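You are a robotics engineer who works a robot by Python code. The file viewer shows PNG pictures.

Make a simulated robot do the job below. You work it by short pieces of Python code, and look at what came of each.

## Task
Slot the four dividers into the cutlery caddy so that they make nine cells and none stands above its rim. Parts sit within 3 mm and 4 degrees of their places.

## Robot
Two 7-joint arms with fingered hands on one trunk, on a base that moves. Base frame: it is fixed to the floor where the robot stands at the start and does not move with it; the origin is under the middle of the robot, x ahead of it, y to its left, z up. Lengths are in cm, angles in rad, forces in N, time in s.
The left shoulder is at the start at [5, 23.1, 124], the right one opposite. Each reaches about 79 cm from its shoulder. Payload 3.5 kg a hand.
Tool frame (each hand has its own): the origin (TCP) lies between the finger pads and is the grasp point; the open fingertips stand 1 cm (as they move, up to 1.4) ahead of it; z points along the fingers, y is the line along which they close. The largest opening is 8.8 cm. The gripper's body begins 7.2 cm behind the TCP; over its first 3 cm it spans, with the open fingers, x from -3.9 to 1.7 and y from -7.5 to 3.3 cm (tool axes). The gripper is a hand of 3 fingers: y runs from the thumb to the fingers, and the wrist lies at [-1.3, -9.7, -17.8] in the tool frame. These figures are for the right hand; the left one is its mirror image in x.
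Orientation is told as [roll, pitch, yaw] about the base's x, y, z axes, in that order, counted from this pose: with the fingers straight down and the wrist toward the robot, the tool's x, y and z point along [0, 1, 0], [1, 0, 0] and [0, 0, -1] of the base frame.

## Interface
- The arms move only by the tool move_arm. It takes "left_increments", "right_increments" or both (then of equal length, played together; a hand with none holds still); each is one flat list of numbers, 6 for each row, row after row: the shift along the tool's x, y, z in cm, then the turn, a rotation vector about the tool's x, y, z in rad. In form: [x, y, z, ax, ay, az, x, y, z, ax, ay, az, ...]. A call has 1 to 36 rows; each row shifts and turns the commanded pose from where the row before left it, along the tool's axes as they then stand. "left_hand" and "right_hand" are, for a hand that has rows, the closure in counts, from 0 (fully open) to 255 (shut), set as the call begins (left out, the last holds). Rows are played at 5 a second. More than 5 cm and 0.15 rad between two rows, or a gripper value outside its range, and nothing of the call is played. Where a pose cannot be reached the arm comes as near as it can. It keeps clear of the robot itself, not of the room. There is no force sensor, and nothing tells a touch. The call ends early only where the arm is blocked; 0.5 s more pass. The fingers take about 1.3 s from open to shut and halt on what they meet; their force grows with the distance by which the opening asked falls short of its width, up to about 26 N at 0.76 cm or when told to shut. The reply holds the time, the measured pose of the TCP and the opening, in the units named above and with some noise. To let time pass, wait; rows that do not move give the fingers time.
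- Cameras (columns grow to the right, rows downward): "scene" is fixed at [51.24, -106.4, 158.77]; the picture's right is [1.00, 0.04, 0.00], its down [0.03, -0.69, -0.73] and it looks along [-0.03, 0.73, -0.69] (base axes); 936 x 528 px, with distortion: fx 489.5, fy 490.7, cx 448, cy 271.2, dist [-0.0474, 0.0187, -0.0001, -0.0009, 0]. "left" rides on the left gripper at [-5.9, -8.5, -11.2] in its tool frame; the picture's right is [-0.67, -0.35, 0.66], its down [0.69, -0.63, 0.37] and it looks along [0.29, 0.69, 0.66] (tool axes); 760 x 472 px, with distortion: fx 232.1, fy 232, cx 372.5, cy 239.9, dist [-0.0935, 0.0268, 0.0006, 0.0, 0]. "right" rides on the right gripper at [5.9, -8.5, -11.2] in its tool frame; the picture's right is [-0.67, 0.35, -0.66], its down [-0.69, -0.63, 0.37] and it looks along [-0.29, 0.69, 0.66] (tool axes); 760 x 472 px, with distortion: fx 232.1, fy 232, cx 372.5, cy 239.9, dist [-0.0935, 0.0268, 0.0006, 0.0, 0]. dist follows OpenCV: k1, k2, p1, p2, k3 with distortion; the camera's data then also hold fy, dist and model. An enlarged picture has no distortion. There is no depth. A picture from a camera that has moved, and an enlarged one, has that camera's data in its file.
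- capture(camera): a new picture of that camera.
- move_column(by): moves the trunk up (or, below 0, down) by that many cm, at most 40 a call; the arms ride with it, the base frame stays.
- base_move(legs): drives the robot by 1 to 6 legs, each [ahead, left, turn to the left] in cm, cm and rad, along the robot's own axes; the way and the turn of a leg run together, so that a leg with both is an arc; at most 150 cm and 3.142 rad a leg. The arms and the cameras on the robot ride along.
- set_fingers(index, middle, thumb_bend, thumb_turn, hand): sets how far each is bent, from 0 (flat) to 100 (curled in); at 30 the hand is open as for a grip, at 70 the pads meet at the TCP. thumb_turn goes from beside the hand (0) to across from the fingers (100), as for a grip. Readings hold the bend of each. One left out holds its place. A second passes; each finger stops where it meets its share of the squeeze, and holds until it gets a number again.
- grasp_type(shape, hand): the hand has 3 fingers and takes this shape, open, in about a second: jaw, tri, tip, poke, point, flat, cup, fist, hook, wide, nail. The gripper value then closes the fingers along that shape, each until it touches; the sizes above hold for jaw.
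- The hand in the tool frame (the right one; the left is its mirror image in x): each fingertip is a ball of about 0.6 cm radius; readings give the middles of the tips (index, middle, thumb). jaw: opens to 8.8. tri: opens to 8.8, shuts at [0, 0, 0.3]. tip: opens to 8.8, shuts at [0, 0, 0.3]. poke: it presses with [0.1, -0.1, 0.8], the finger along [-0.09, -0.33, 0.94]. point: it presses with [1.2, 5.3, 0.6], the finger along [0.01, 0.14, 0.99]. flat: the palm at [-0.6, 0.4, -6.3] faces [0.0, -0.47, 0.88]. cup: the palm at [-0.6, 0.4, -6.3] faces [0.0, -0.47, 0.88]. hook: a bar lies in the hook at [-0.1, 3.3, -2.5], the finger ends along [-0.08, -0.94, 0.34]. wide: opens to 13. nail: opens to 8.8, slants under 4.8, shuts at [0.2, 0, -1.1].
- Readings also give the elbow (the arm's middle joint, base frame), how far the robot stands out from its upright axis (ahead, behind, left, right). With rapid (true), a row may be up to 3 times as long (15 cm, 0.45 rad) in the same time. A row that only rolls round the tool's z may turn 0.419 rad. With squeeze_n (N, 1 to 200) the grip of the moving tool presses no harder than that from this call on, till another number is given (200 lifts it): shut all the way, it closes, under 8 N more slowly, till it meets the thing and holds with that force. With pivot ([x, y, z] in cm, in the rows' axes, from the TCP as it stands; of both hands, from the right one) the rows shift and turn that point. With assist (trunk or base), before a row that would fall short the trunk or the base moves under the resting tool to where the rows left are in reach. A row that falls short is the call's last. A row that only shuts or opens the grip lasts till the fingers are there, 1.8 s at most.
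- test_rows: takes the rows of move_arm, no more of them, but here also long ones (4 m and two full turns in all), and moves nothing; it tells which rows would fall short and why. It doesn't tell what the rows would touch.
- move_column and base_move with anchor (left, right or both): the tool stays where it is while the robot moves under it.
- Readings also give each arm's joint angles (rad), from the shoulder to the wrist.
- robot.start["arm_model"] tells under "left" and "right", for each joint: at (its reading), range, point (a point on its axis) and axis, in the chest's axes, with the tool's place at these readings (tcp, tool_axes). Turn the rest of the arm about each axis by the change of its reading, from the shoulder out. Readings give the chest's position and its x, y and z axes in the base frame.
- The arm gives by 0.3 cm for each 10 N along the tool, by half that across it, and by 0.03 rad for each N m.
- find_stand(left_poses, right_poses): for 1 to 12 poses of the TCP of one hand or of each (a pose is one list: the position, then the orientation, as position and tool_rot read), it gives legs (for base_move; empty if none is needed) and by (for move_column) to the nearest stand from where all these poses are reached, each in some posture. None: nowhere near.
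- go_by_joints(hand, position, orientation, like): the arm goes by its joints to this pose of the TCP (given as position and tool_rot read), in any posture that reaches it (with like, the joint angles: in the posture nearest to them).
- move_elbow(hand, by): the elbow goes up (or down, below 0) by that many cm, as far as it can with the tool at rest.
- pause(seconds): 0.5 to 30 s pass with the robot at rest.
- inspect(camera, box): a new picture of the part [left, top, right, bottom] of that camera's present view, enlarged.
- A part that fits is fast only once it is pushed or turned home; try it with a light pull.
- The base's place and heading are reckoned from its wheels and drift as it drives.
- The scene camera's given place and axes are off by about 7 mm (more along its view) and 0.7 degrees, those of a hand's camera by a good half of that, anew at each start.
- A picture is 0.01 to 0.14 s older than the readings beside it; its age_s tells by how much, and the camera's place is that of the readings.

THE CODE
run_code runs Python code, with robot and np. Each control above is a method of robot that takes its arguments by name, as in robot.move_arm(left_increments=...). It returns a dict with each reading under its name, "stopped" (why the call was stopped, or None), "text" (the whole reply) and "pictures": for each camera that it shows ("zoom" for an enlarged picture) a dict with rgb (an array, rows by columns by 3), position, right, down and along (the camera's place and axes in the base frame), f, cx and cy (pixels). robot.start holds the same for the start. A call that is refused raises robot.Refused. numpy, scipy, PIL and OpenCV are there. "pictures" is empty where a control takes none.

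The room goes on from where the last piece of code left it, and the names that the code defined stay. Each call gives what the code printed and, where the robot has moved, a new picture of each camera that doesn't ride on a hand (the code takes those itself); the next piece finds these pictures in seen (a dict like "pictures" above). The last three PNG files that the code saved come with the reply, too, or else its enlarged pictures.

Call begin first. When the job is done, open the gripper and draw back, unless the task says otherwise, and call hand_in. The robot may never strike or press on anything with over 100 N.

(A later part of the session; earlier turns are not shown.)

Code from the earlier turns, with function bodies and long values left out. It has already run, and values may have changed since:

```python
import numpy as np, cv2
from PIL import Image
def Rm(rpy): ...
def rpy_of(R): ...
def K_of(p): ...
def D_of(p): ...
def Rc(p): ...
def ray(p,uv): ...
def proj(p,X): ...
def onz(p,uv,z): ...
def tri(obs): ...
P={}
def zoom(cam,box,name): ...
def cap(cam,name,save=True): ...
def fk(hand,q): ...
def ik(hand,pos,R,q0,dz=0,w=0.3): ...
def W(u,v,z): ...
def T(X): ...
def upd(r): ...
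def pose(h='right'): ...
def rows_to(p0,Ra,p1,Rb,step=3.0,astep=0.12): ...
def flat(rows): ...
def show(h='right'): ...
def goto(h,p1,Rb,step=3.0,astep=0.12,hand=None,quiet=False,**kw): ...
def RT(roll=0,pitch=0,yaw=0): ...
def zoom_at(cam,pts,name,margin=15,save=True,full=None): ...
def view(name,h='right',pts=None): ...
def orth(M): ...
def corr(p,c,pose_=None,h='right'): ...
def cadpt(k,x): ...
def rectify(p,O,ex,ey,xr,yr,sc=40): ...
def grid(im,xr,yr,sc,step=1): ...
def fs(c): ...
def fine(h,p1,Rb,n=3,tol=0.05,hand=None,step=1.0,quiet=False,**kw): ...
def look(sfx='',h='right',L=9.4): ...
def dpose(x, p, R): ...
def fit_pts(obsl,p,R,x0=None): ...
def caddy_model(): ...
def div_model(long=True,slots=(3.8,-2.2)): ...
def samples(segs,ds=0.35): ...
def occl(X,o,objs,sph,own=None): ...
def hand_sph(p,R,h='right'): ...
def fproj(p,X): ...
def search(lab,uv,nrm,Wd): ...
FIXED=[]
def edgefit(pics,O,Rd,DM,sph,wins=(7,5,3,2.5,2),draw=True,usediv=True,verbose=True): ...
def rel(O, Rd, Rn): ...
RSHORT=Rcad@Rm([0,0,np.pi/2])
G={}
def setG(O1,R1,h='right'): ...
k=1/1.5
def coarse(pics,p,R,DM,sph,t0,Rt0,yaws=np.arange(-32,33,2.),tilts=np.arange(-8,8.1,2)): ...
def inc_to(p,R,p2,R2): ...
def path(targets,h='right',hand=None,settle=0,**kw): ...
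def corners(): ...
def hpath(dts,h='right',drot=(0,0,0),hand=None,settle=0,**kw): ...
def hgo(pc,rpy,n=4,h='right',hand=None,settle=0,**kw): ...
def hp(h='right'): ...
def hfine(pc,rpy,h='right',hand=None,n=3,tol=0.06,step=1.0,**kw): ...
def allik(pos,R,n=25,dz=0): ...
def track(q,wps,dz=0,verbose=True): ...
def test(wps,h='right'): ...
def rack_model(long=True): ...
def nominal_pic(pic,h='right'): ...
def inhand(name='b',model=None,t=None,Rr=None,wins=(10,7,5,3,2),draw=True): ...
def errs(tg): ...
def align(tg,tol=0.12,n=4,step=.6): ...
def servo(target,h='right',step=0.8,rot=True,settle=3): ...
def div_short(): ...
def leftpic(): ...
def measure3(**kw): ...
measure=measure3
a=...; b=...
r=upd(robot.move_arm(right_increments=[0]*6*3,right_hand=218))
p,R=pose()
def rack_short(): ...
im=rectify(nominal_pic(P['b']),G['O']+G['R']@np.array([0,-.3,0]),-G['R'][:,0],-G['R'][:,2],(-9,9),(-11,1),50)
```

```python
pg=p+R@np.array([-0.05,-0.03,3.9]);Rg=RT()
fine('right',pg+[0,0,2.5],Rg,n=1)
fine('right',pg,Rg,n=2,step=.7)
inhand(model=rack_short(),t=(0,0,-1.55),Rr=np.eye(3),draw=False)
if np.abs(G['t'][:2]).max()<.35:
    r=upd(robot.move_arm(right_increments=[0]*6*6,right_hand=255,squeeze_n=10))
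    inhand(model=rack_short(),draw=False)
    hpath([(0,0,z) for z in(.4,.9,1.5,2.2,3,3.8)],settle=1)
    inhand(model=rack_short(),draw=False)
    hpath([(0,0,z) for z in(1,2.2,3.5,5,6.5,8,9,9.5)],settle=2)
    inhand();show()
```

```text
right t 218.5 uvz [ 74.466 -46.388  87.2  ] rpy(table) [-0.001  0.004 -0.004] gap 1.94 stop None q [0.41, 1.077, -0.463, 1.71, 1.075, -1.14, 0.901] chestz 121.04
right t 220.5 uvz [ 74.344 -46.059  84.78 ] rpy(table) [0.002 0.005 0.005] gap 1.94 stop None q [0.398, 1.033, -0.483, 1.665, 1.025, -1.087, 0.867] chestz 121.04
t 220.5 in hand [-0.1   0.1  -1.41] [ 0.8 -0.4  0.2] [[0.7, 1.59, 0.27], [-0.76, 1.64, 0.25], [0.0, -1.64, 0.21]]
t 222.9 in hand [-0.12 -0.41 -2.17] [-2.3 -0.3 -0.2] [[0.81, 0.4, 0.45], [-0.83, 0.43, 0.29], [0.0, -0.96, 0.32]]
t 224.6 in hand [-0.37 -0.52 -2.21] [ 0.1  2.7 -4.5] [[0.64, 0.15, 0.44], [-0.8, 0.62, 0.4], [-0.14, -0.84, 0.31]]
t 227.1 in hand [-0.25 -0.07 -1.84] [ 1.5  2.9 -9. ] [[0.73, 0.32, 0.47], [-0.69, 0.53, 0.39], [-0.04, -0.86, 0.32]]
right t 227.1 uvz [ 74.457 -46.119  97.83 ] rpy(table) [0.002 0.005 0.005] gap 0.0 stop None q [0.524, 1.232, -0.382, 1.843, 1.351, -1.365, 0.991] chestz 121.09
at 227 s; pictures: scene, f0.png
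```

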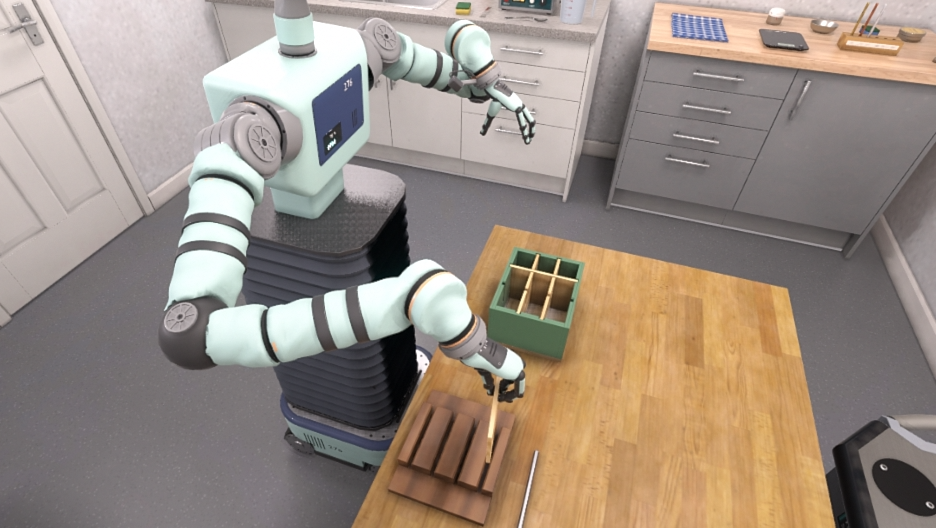

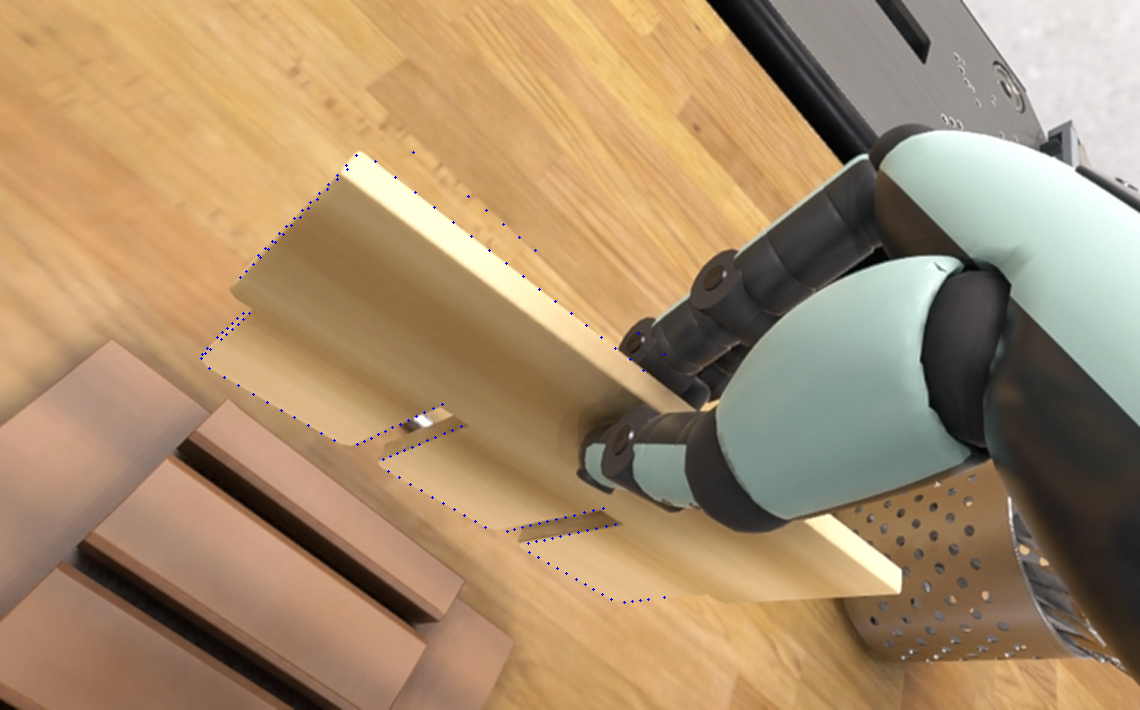

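```python
p,R=pose();pb=nominal_pic(P['b'])
oh=[(pb,(7.45,-.3,0),(341*k,173*k)),(pb,(7.45,.3,0),(358*k,151*k)),(pb,(7.45,-.3,5.4),(231*k,289*k)),(pb,(6.85,-.3,9.55),(201*k,358*k)),(pb,(-6.8,-.3,9.6),(625*k,602*k)),(pb,(-7.45,-.3,0),(899*k,594*k)),(pb,(-7.45,.3,0),(902*k,572*k)),(pb,(2.02,-.3,4.7),(467*k,425*k))]
xd=fit_pts(oh,p,R);setG(*dpose(xd,p,R))
inhand(wins=(4,3,2),draw=False)
for i in range(2):
    upd(robot.pause(seconds=.8));inhand(wins=(7,5,3,2))
```

```text
x [-0.262 -0.262 -1.335] deg [-0.977  1.979 -8.262] res [-2.   0.8  0.6 -1.3  0.4  0.3  1.8  1.3 -5.4 -0.5  1.4  1.1  0.4 -1.3  2.1 -0.3]
t 227.1 in hand [-0.2  -0.24 -1.33] [-0.6  2.  -8.4] [[0.73, 0.32, 0.47], [-0.69, 0.53, 0.39], [-0.04, -0.86, 0.32]]
t 227.9 in hand [-0.18 -0.37 -1.49] [-0.9  2.6 -5.8] [[0.73, 0.32, 0.47], [-0.69, 0.53, 0.39], [-0.04, -0.86, 0.32]]
t 228.7 in hand [-0.17 -0.38 -1.48] [-1.   2.5 -5.1] [[0.73, 0.32, 0.47], [-0.69, 0.53, 0.39], [-0.04, -0.86, 0.32]]
at 229 s; pictures: scene, f0.png
```

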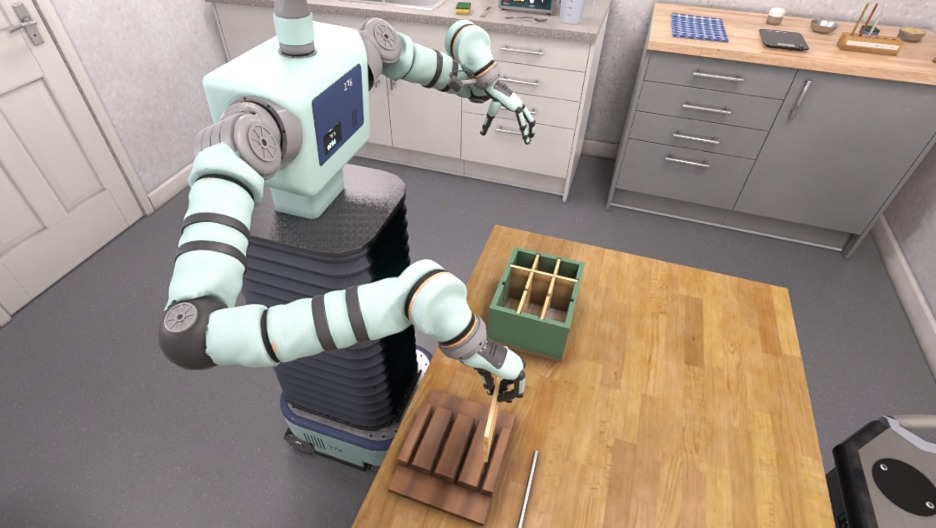

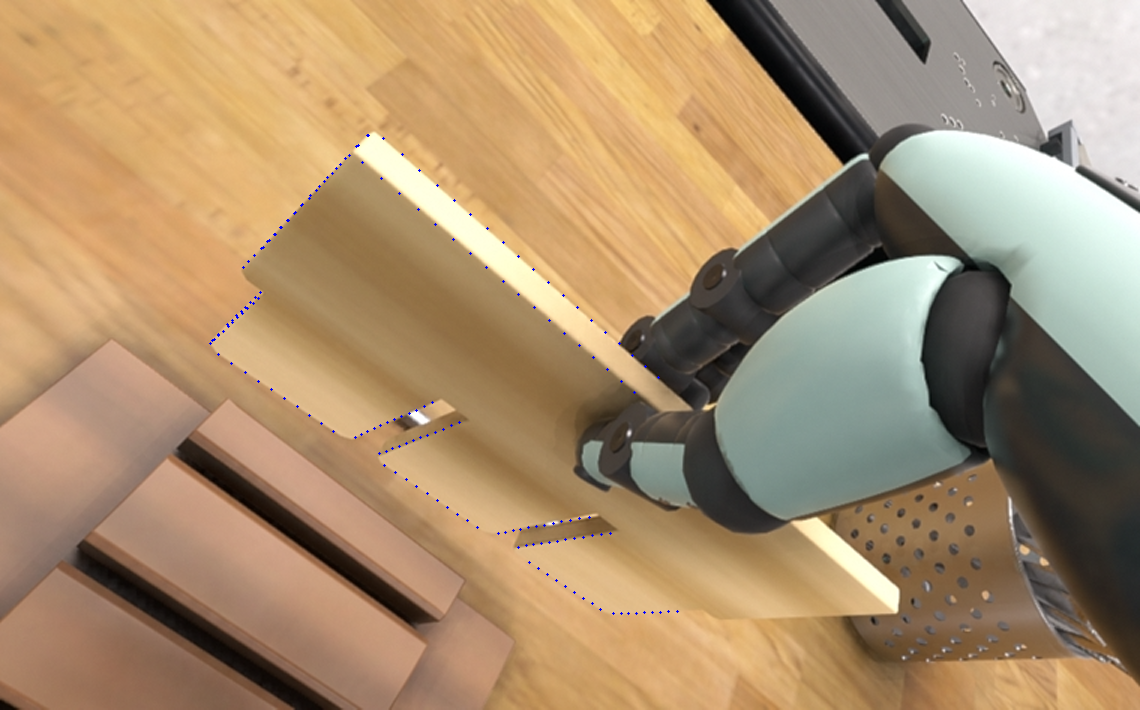

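```python
goto('right',W(74.3,-12.2,97.8),RT(yaw=np.pi/2-.08),step=2,astep=.08)
upd(robot.pause(seconds=.8))
measure(verbose=True,draw=False)
upd(robot.pause(seconds=.8))
measure(verbose=True,co=False);corners()
```

```text
right t 232.9 uvz [ 74.274 -11.831  97.89 ] rpy(table) [-0.004  0.003  1.487] gap 0.0 stop None q [1.072, 0.548, -0.726, 1.449, 1.871, -1.55, -0.147] chestz 121.05
 fit [(0, 'cad', 163, 0.24), (0, 'div', 166, 0.43), (1, 'cad', 190, 0.03), (1, 'div', 95, 0.47), (2, 'cad', 254, 0.23), (2, 'div', 52, 0.74)] camcorr [-0.211  0.113  0.115 -0.005 -0.011  0.004 -0.017  0.084 -0.145  0.     0.     0.003 -0.081  0.03   0.104 -0.    -0.003  0.001]
t 233.7 div pos [-0.013 -2.146 13.011] rot [0.65 2.2  0.14] | in hand [-0.32 -0.46 -1.44] [-0.6  2.7 -4.8] cam [-0.21  0.11  0.11] [66.0, 70.0, 70.0, 100.0]
 fit [(0, 'cad', 164, 0.22), (0, 'div', 166, 0.37), (1, 'cad', 193, 0.19), (1, 'div', 159, 0.23), (2, 'cad', 257, 0.07), (2, 'div', 48, 0.5)] camcorr [ 0.256  0.228  0.231 -0.006  0.005 -0.005 -0.043  0.046 -0.133  0.001 -0.     0.003  0.01   0.001  0.017 -0.    -0.     0.   ]
t 234.5 div pos [ 0.222 -1.909 12.858] rot [-0.34  2.48 -0.46] | in hand [-0.52 -0.21 -1.28] [ 0.3  3.  -4.2] cam [0.26 0.23 0.23] [66.0, 70.0, 70.0, 100.0]
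earP [-7.408 -1.88   7.683]; earM [ 7.377 -2.     7.044]; botP [-6.991 -1.909  3.461]; botM [ 6.596 -2.019  2.874];
at 234 s; pictures: scene, f0.png, f1.png, f2.png
```

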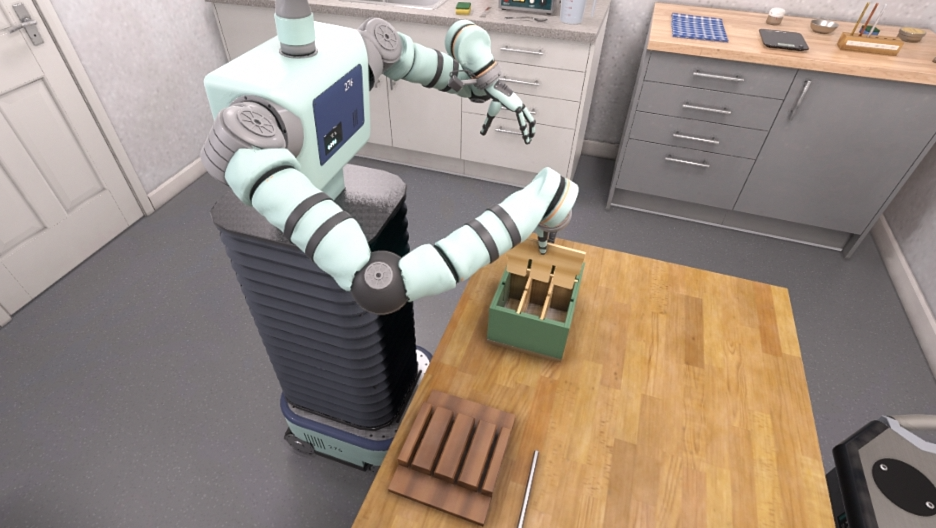

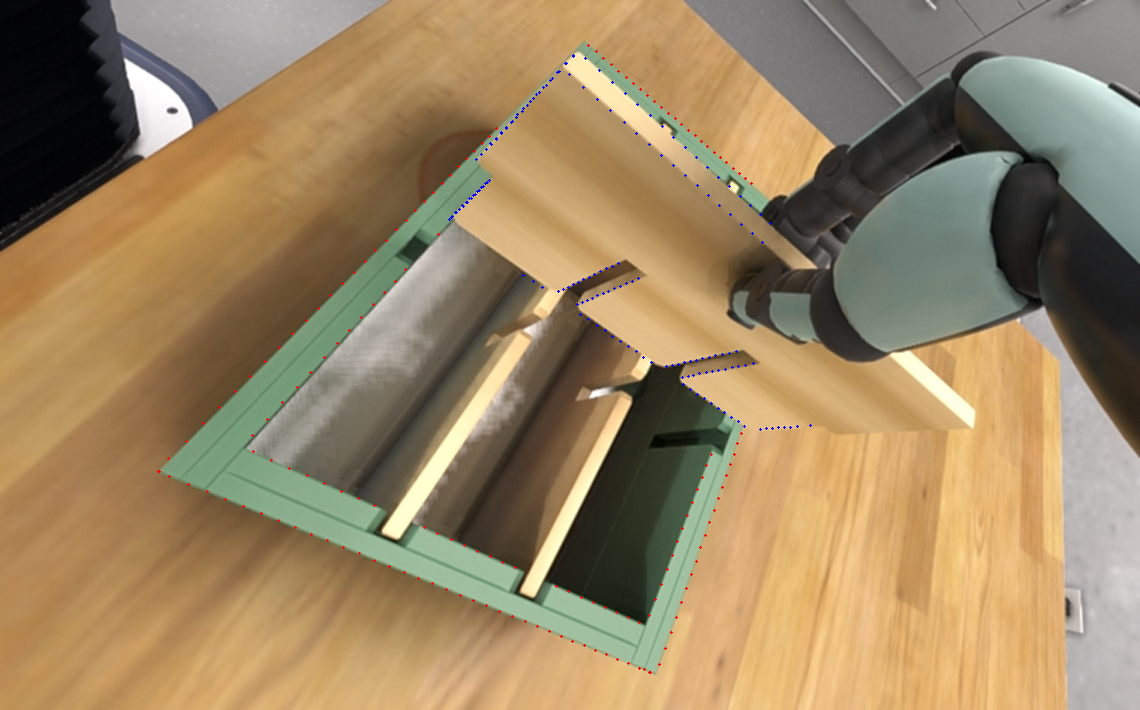

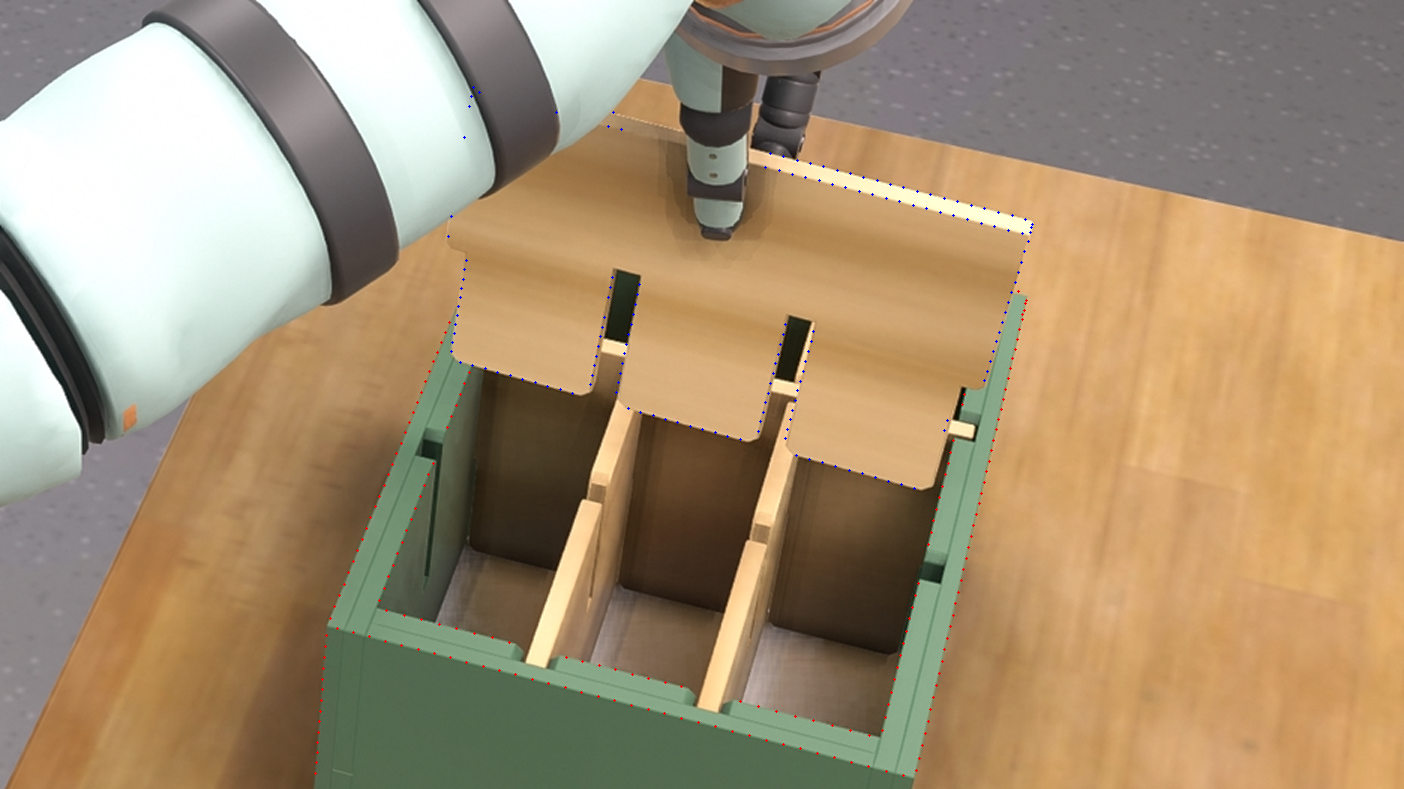

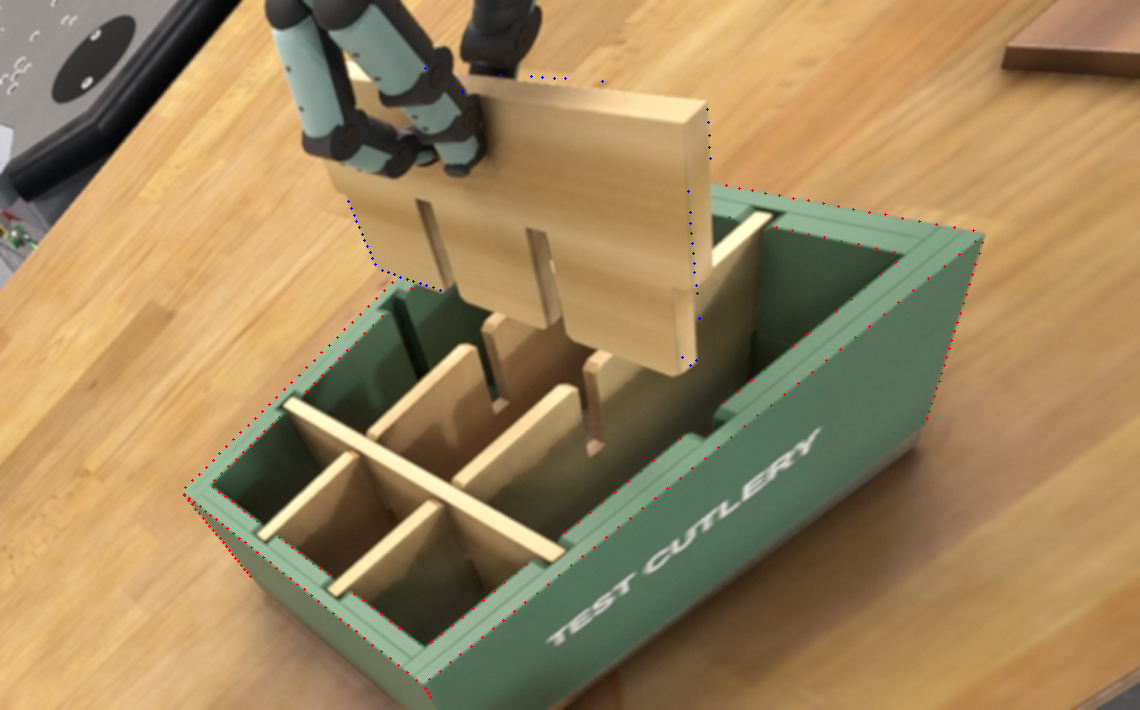

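```python
p,R=pose();pb,pa,pl=G['ps']
ol=[(pl,(7.45,.3,0),(685*k,122*k)),(pl,(7.45,-.3,0),(706*k,101*k)),(pl,(6.8,.3,9.65),(678*k,375*k)),(pl,(2.02,.3,4.7),(527*k,228*k)),(pl,(2.78,.3,4.7),(546*k,231*k)),(pl,(-2.78,.3,4.7),(416*k,199*k))]
oh=[(pb,(7.45,-.3,0),(565*k,69*k)),(pb,(7.45,.3,0),(579*k,52*k)),(pb,(-7.45,-.3,0),(972*k,428*k)),(pb,(2.02,-.3,4.7),(645*k,275*k)),(pb,(-2.78,-.3,4.7),(758*k,362*k))]
osn=[(pa,(-7.45,-.3,0),(1030*k,235*k)),(pa,(2.78,-.3,4.7),(613*k,268*k)),(pa,(-2.78,-.3,4.7),(813*k,320*k))]
xd=fit_pts(ol+oh+osn,p,R);O,Rd=dpose(xd,p,R);print(rel(O,Rd,RSHORT));setG(O,Rd)
def div_short():
    L,l=7.45,6.85;segs=[]
    for y in(-.3,.3):
        for s in(1,-1): segs+=[((s*L,y,.2),(s*L,y,5.2)),((s*l,y,5.9),(s*l,y,9.3))]
        segs.append(((-L+.2,y,0),(L-.2,y,0)))
        for c,d in[(-l+.4,-3.2),(-1.6,1.6),(3.2,l-.4)]: segs.append(((c,y,9.7),(d,y,9.7)))
    for x in(2.4,-2.4): segs+=[((x-.38,-.3,5.1),(x-.38,-.3,9.2)),((x+.38,-.3,5.1),(x+.38,-.3,9.2))]
    for s in(1,-1): segs+=[((s*L,-.15,0),(s*L,.15,0))]
    return segs,[(np.array([-L,-.3,0]),np.array([L,.3,5.5])),(np.array([-l,-.3,5.5]),np.array([l,.3,9.7]))]
G['DM']=div_short()
measure(verbose=True,co=False,wins=(6,5,4,3,2.5,2));corners()
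```

```text
x [-0.51  -0.17  -1.163] deg [ 0.234  2.712 -3.71 ] res [-3.4 -0.3 -0.9 -1.6  0.6 -0.5 -2.2 -2.  -1.3 -0.7 -2.  -1.  -4.5 -2.1 -2.8 -1.4 -1.5 -1.6 -0.4 -0.6  0.6 -0.2 -0.   2.4  0.9  0.1  1.9  1.9]
(array([ 0.215, -1.872, 12.739]), array([-0.275,  2.213, -0.949]))
 fit [(0, 'cad', 164, 0.18), (0, 'div', 156, 0.25), (1, 'cad', 192, 0.24), (1, 'div', 192, 0.43), (2, 'cad', 257, 0.23), (2, 'div', 124, 0.27)] camcorr [ 0.143  0.143  0.203 -0.004  0.002 -0.002 -0.067  0.187 -0.009 -0.001 -0.001  0.003 -0.012  0.031  0.054 -0.001 -0.001  0.001]
t 234.5 div pos [ 0.172 -1.865 12.776] rot [-0.07  1.83 -1.17] | in hand [-0.47 -0.17 -1.2 ] [ 0.   2.3 -3.5] cam [0.14 0.14 0.2 ] [66.0, 70.0, 70.0, 100.0]
earP [-7.399 -1.719  7.515]; earM [ 7.39  -2.022  7.042]; botP [-6.934 -1.735  3.298]; botM [ 6.656 -2.013  2.863];
at 234 s; pictures: f0.png, f1.png, f2.png
```

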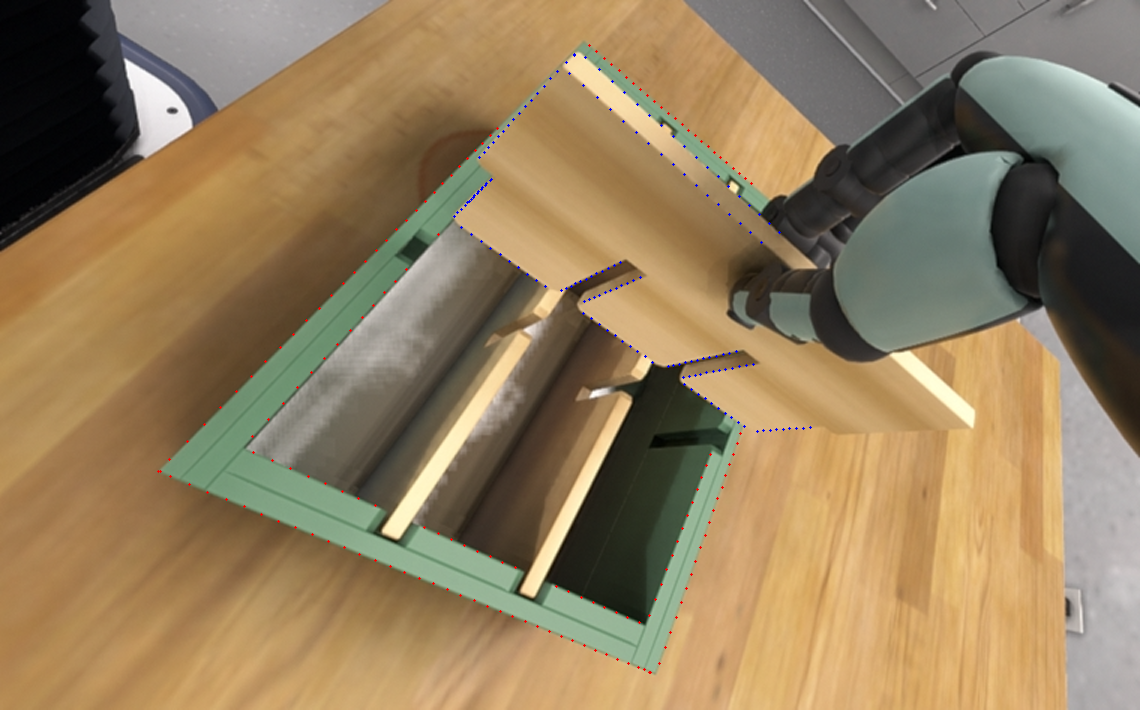

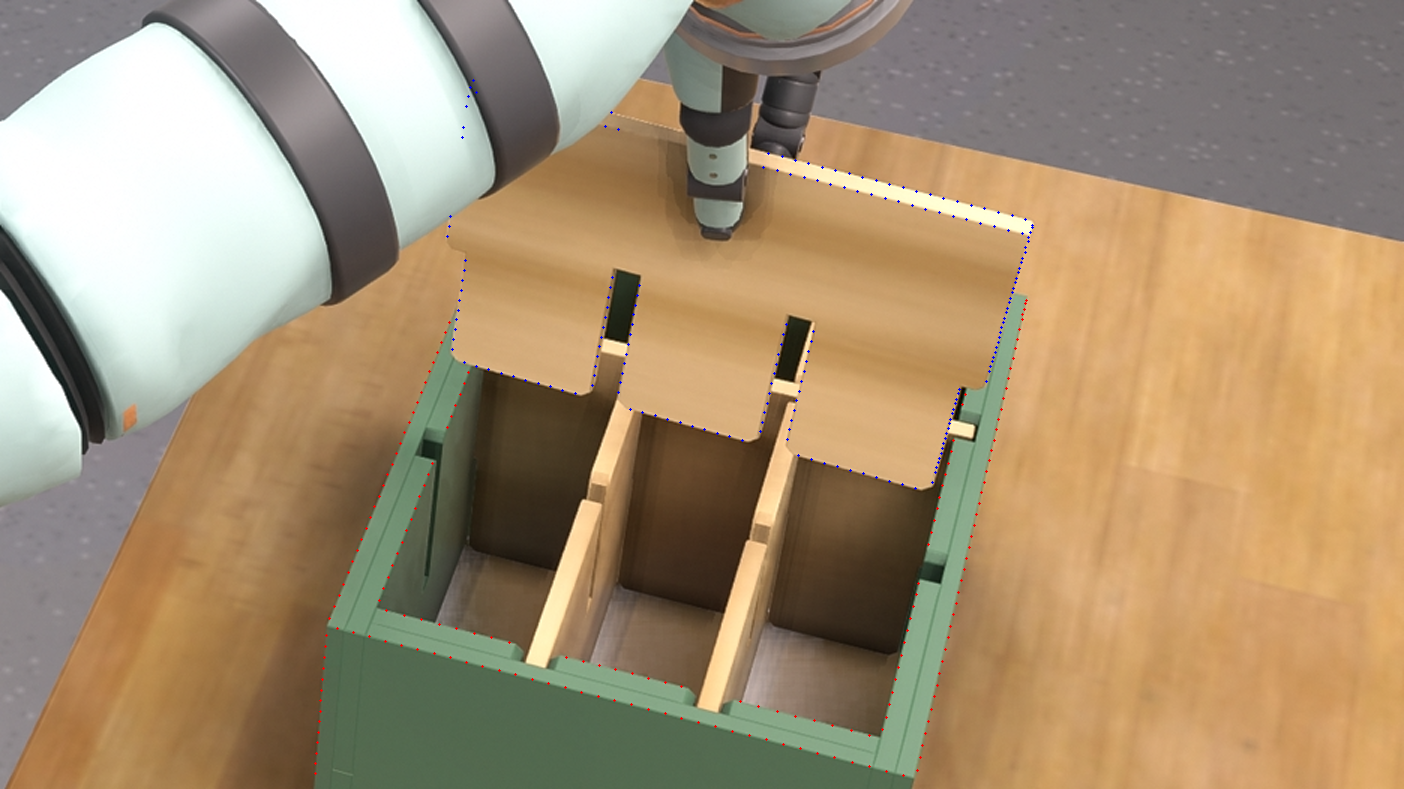

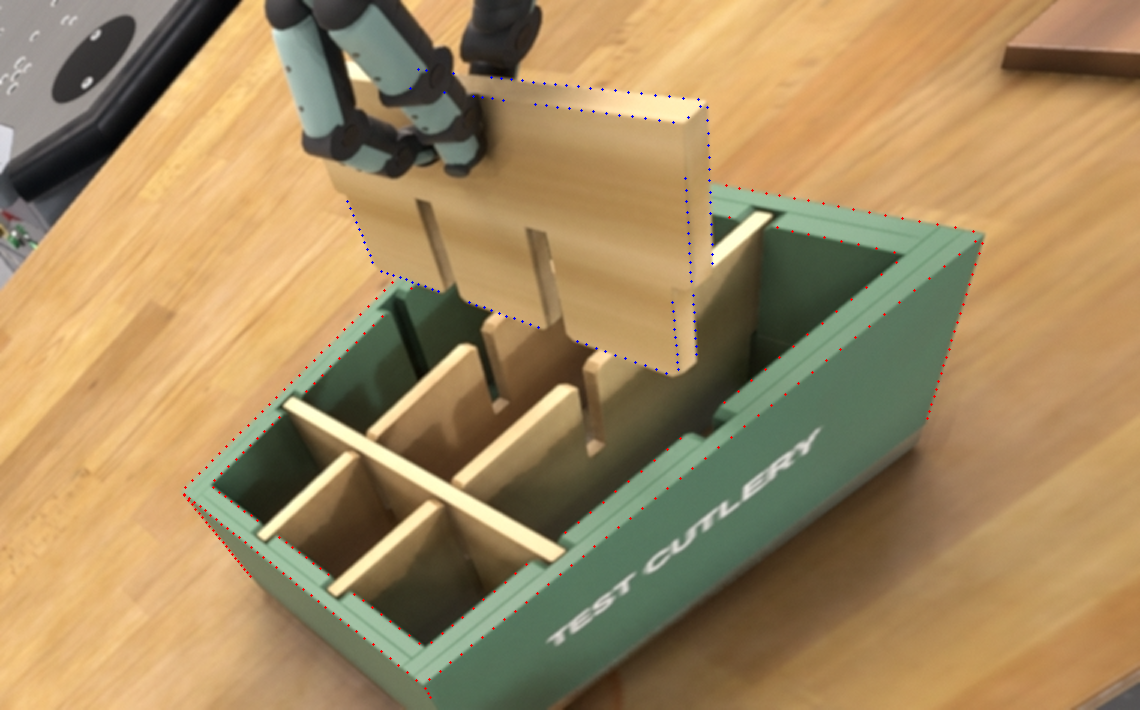

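```python
def measure(**kw):
    kw.setdefault('wins',(10,7,5,4,3,2.5,2));return measure3(**kw)
servo((0.02,-2.22,11),step=.6);measure(draw=False,co=False)
ok=align((0.02,-2.22,10.3))
if ok:
    servo((0.02,-2.22,8.9),step=.35,rot=False);a,b=measure(co=False,verbose=True);corners()
```

```text
t 235.9 div pos [ 0.092 -1.998 11.046] rot [-0.19  0.52  1.13] | in hand [-0.33 -0.25 -1.1 ] [ 0.1  2.4 -4.6] cam [0.   0.23 0.15] [66.0, 70.0, 70.0, 100.0]
t 237.0 div pos [ 0.053 -2.187 10.294] rot [ 0.02 -0.28  0.25] | in hand [-0.43 -0.21 -1.13] [ 0.3  2.4 -4.5] cam [0.11 0.1  0.13] [66.0, 70.0, 70.0, 100.0]
 ok [0.08 0.07]
 fit [(0, 'cad', 233, 0.24), (0, 'div', 156, 0.26), (1, 'cad', 199, 0.24), (1, 'div', 186, 0.39), (2, 'cad', 267, 0.22), (2, 'div', 120, 0.28)] camcorr [ 0.152  0.108  0.131 -0.005  0.004 -0.003 -0.223  0.43  -0.044 -0.003 -0.002  0.004 -0.032 -0.005  0.051 -0.    -0.001  0.   ]
t 238.5 div pos [-0.039 -2.349  9.022] rot [-0.23 -0.22  0.32] | in hand [-0.44 -0.23 -1.17] [ 0.6  2.4 -4.6] cam [0.15 0.11 0.13] [66.0, 70.0, 70.0, 100.0]
earP [-7.418 -2.411  3.494]; earM [ 7.382 -2.329  3.55 ]; botP [-6.802 -2.424 -0.703]; botM [ 6.798 -2.349 -0.652];
at 239 s; pictures: scene, f0.png, f1.png, f2.png
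```

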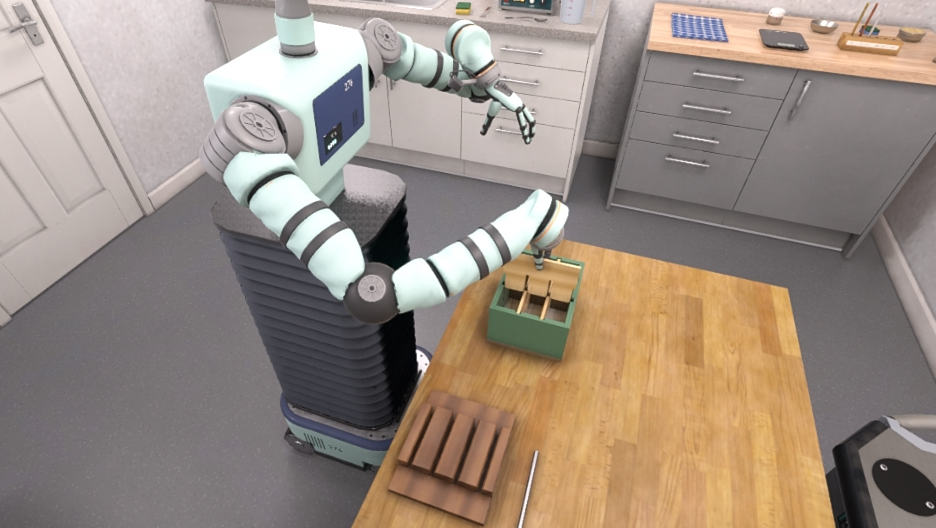

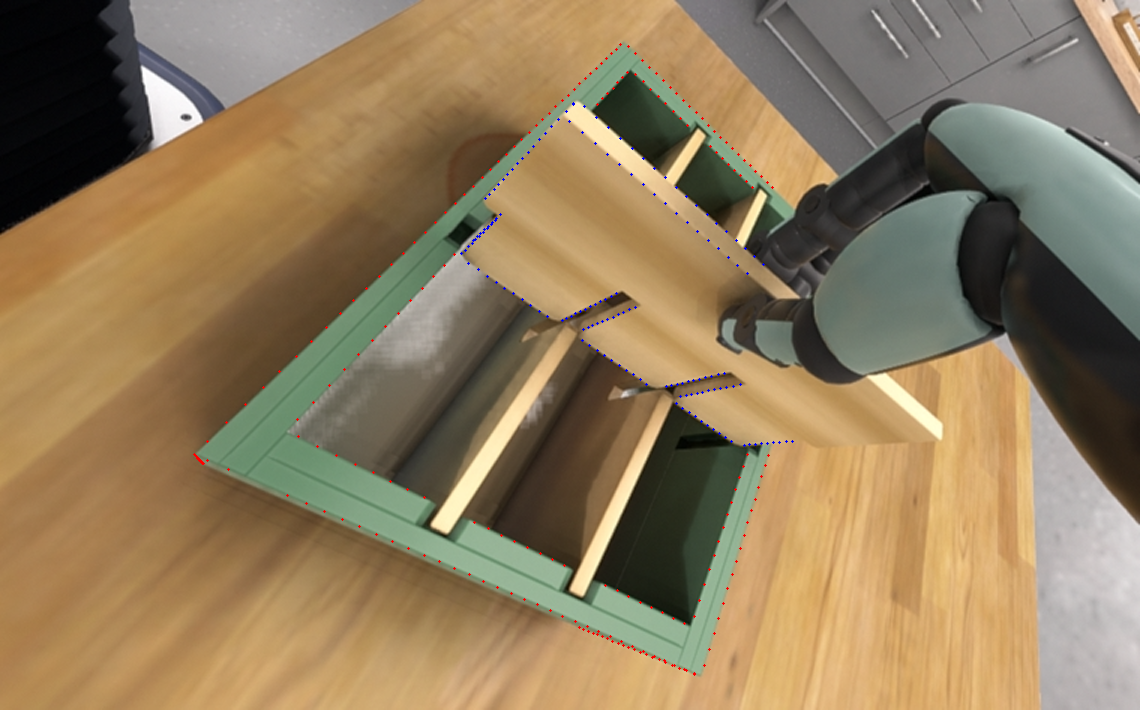

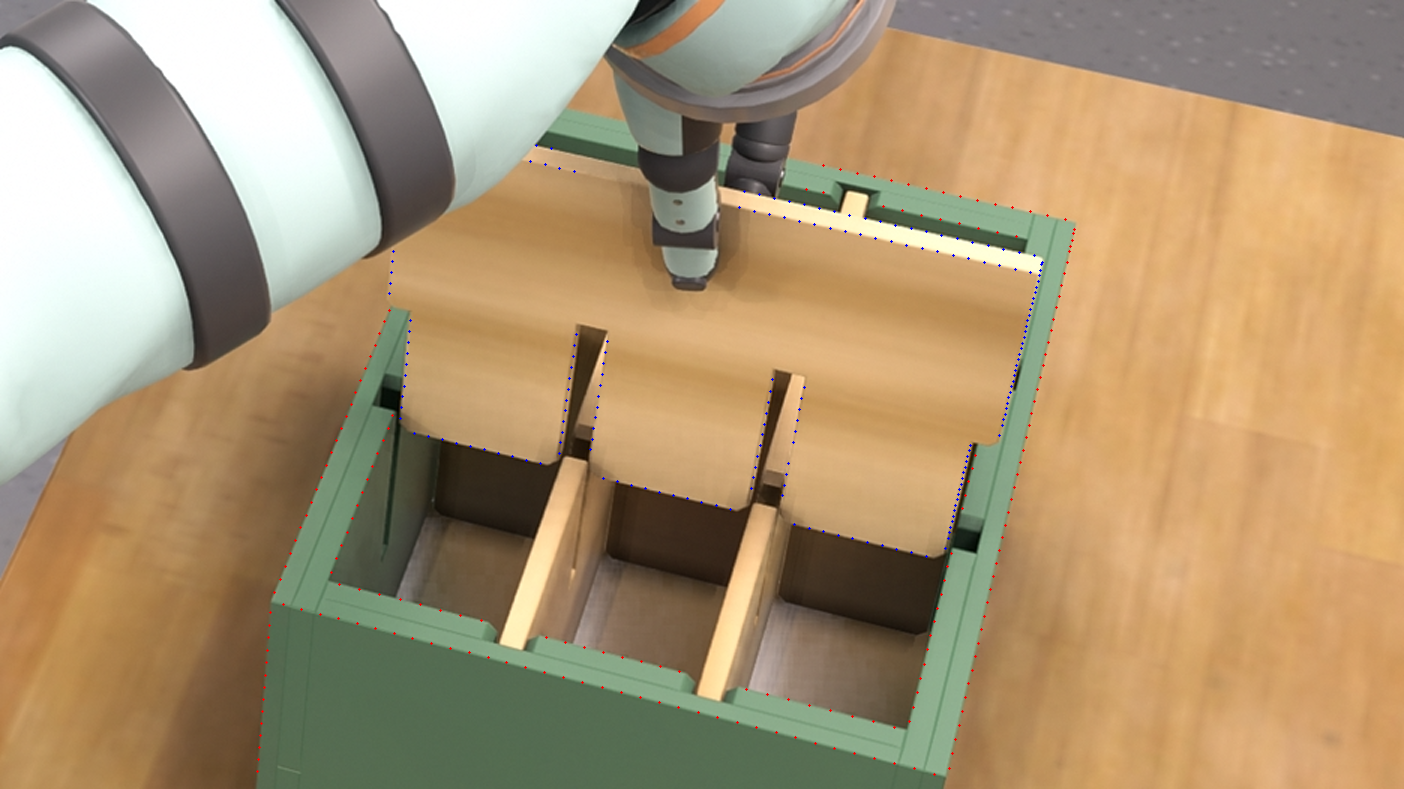

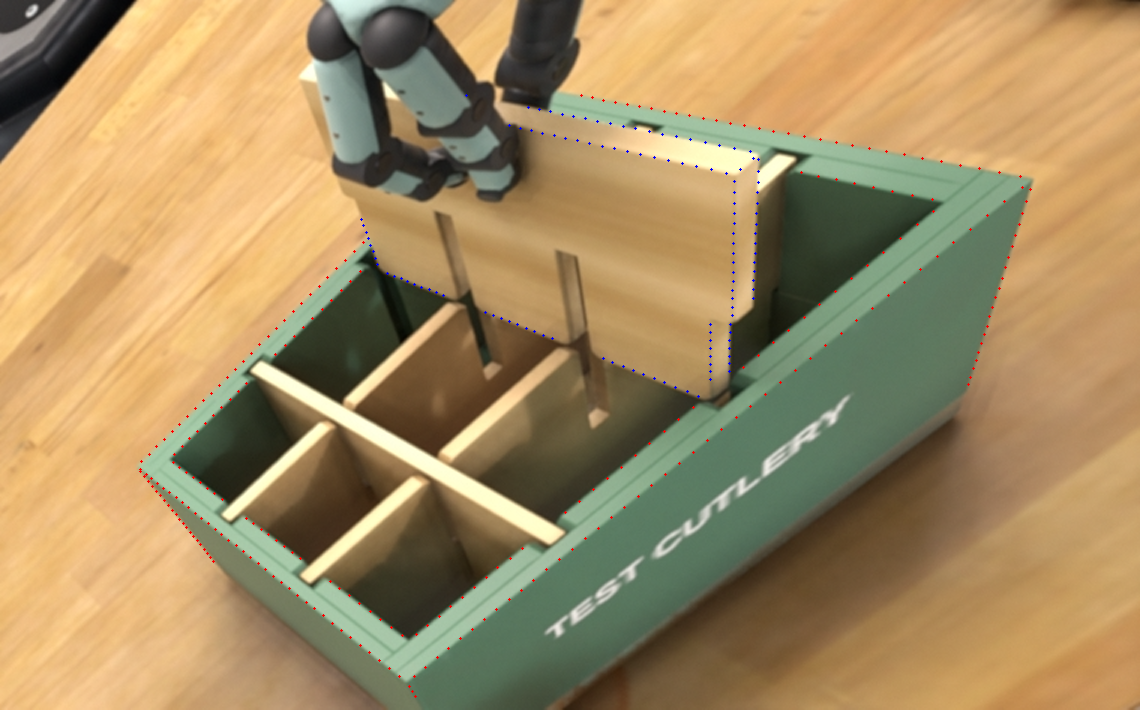

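```python
servo((0.02,-2.22,7.0),step=.45);a,b=measure(draw=False,co=False)
if abs(a[2]-7)<.35 and np.abs(b).max()<1.5:
    ok=align((0.02,-2.22,6.1))
    if ok:
        for zt,st in[(5.0,.3),(3.8,.3)]:
            servo((0.02,-2.22,zt),step=st,rot=False);a,b=measure(co=False)
            if a[2]-zt>.4 or np.abs(b).max()>1.5: print('stop');break
```

```text
t 240.2 div pos [ 0.145 -2.187  6.942] rot [-1.27  1.29  0.75] | in hand [-0.34 -0.04 -1.07] [ 2.   3.5 -5.5] cam [0.05 0.08 0.15] [66.0, 69.0, 70.0, 100.0]
t 241.3 div pos [-0.004 -2.183  6.083] rot [-0.22 -0.52 -1.04] | in hand [-0.4  -0.11 -1.15] [ 2.   3.1 -4.7] cam [0.09 0.07 0.11] [66.0, 69.0, 70.0, 100.0]
t 242.2 div pos [ 0.037 -2.262  6.117] rot [0.1  0.12 0.12] | in hand [-0.42 -0.14 -1.09] [ 1.9  3.1 -4.8] cam [0.1  0.19 0.03] [66.0, 69.0, 70.0, 100.0]
 ok [0.01 0.05]
t 243.7 div pos [-0.009 -2.273  4.994] rot [ 0.1   0.   -0.03] | in hand [-0.46 -0.18 -1.19] [ 1.9  3.  -4.7] cam [0.01 0.13 0.23] [66.0, 69.0, 70.0, 100.0]
t 245.3 div pos [-0.026 -2.203  3.826] rot [ 0.07  0.04 -0.05] | in hand [-0.33 -0.23 -1.14] [ 1.9  3.1 -4.7] cam [-0.13  0.1   0.13] [66.0, 70.0, 70.0, 100.0]
at 245 s; pictures: scene, f0.png, f1.png, f2.png
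```

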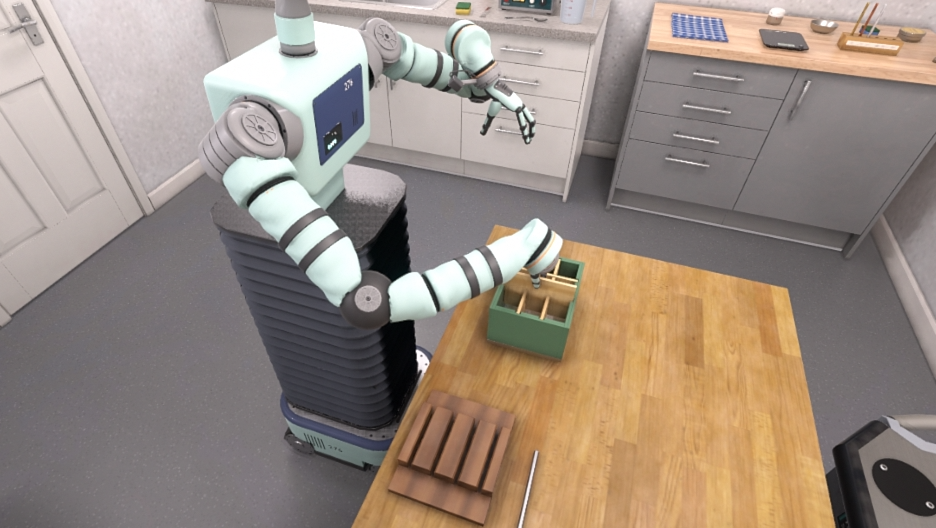

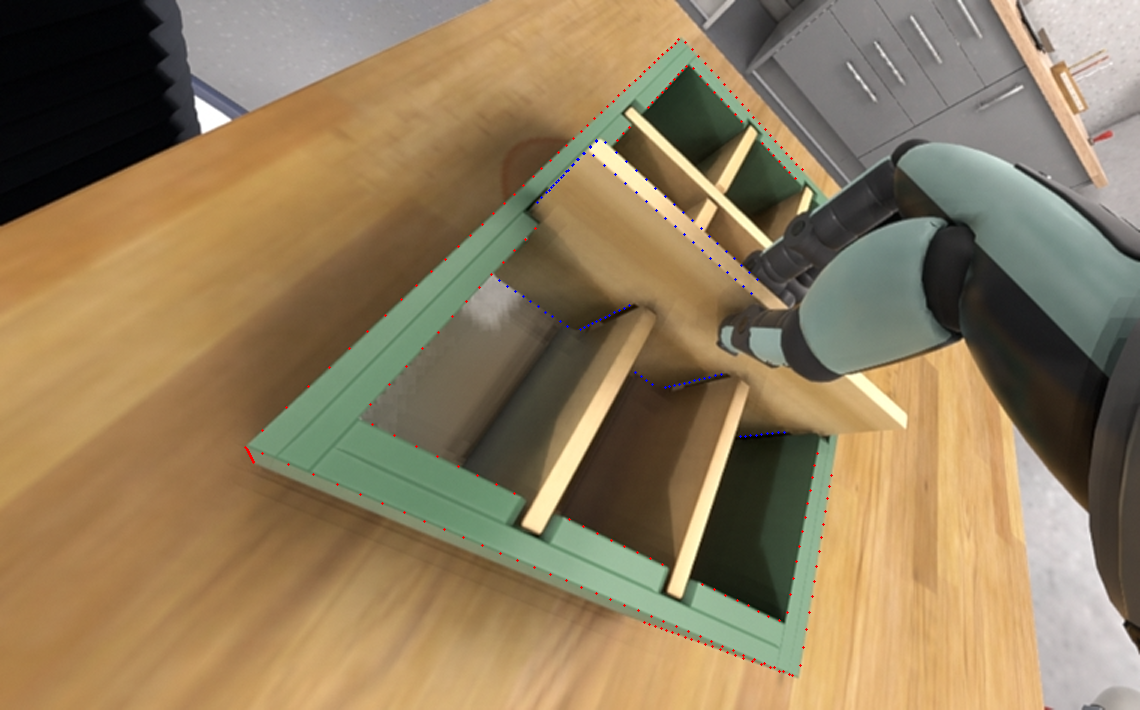

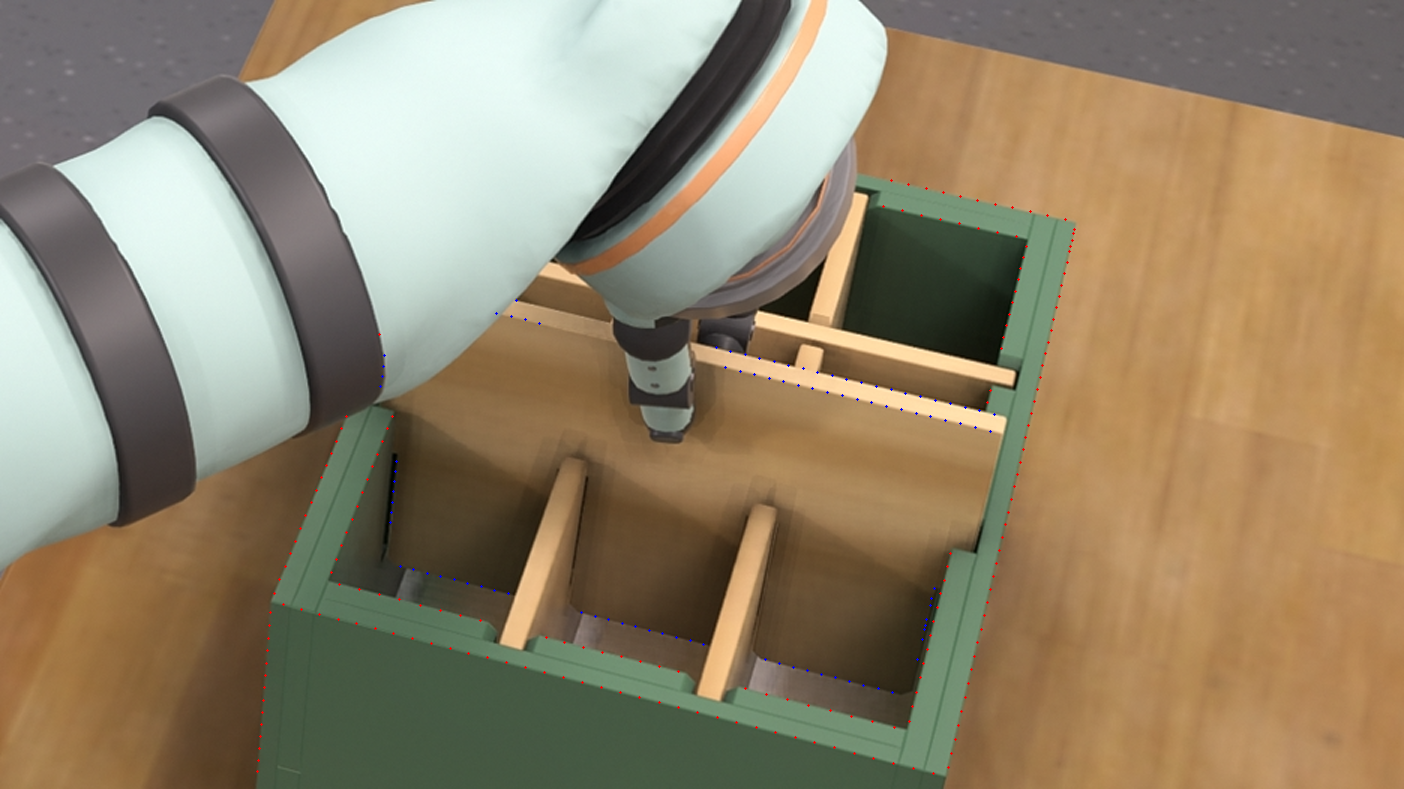

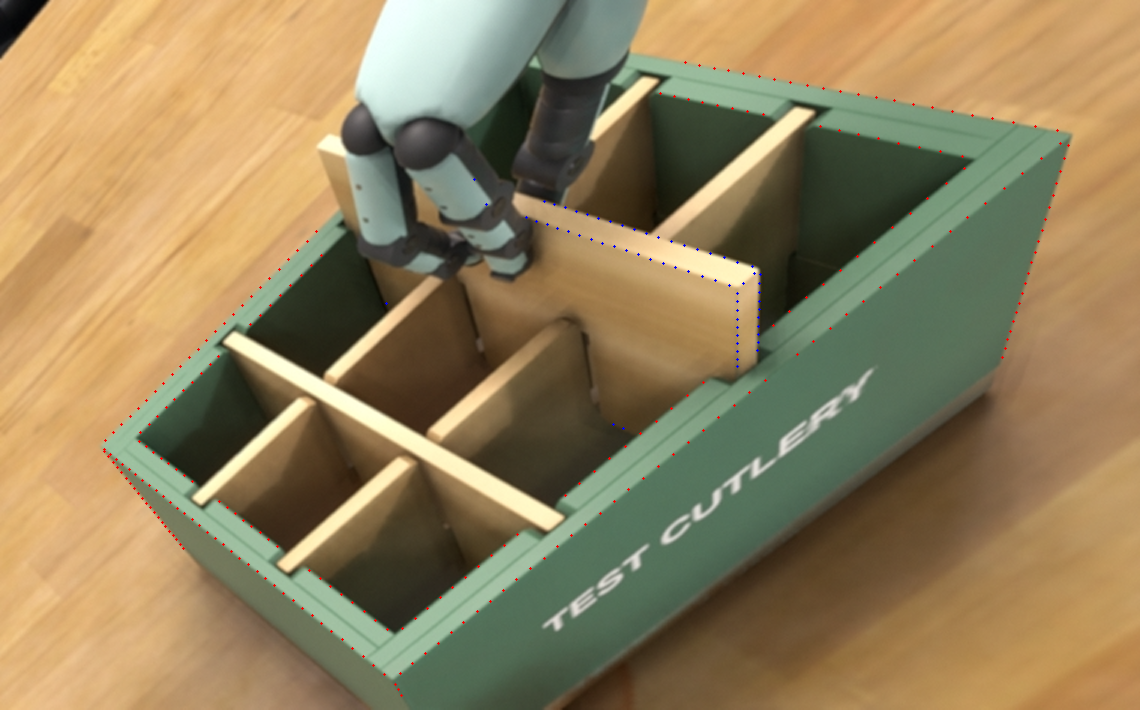

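```python
for zt,st in[(2.2,.4),(1.1,.3),(0.3,.25),(-0.35,.2)]:
    servo((0.02,-2.22,zt),step=st,rot=False);a,b=measure(draw=(zt<0),co=False,wins=(7,5,3,2.5,2))
    if a[2]-zt>.4 or np.abs(b).max()>1.5: print('stop');measure(co=False);break
```

```text
t 247.0 div pos [ 0.006 -2.167  2.089] rot [ 0.6  -0.04  0.06] | in hand [-0.46 -0.21 -1.23] [ 1.4  3.  -4.8] cam [ 0.02 -0.    0.14] [66.0, 70.0, 70.0, 100.0]
t 248.5 div pos [ 0.067 -2.284  1.168] rot [ 1.31 -0.25 -0.24] | in hand [-0.4  -0.21 -1.17] [ 0.7  2.8 -4.4] cam [-0.    0.09  0.12] [66.0, 70.0, 70.0, 100.0]
t 250.0 div pos [ 0.032 -2.261  0.272] rot [ 0.36 -0.35 -0.16] | in hand [-0.27 -0.1  -1.09] [ 1.6  2.7 -4.5] cam [0.14 0.02 0.19] [66.0, 70.0, 70.0, 100.0]
t 251.5 div pos [-0.274 -2.301 -0.34 ] rot [ 2.2  -2.31  0.7 ] | in hand [-0.08 -0.13 -1.12] [-0.2  0.9 -5.3] cam [-0.08  0.11  0.09] [66.0, 70.0, 70.0, 100.0]
stop
t 251.5 div pos [-0.285 -2.306 -0.34 ] rot [ 2.23 -2.41  0.66] | in hand [-0.07 -0.13 -1.12] [-0.2  0.8 -5.2] cam [-0.08  0.11  0.09] [66.0, 70.0, 70.0, 100.0]
at 252 s; pictures: scene, f0.png, f1.png, f2.png
```

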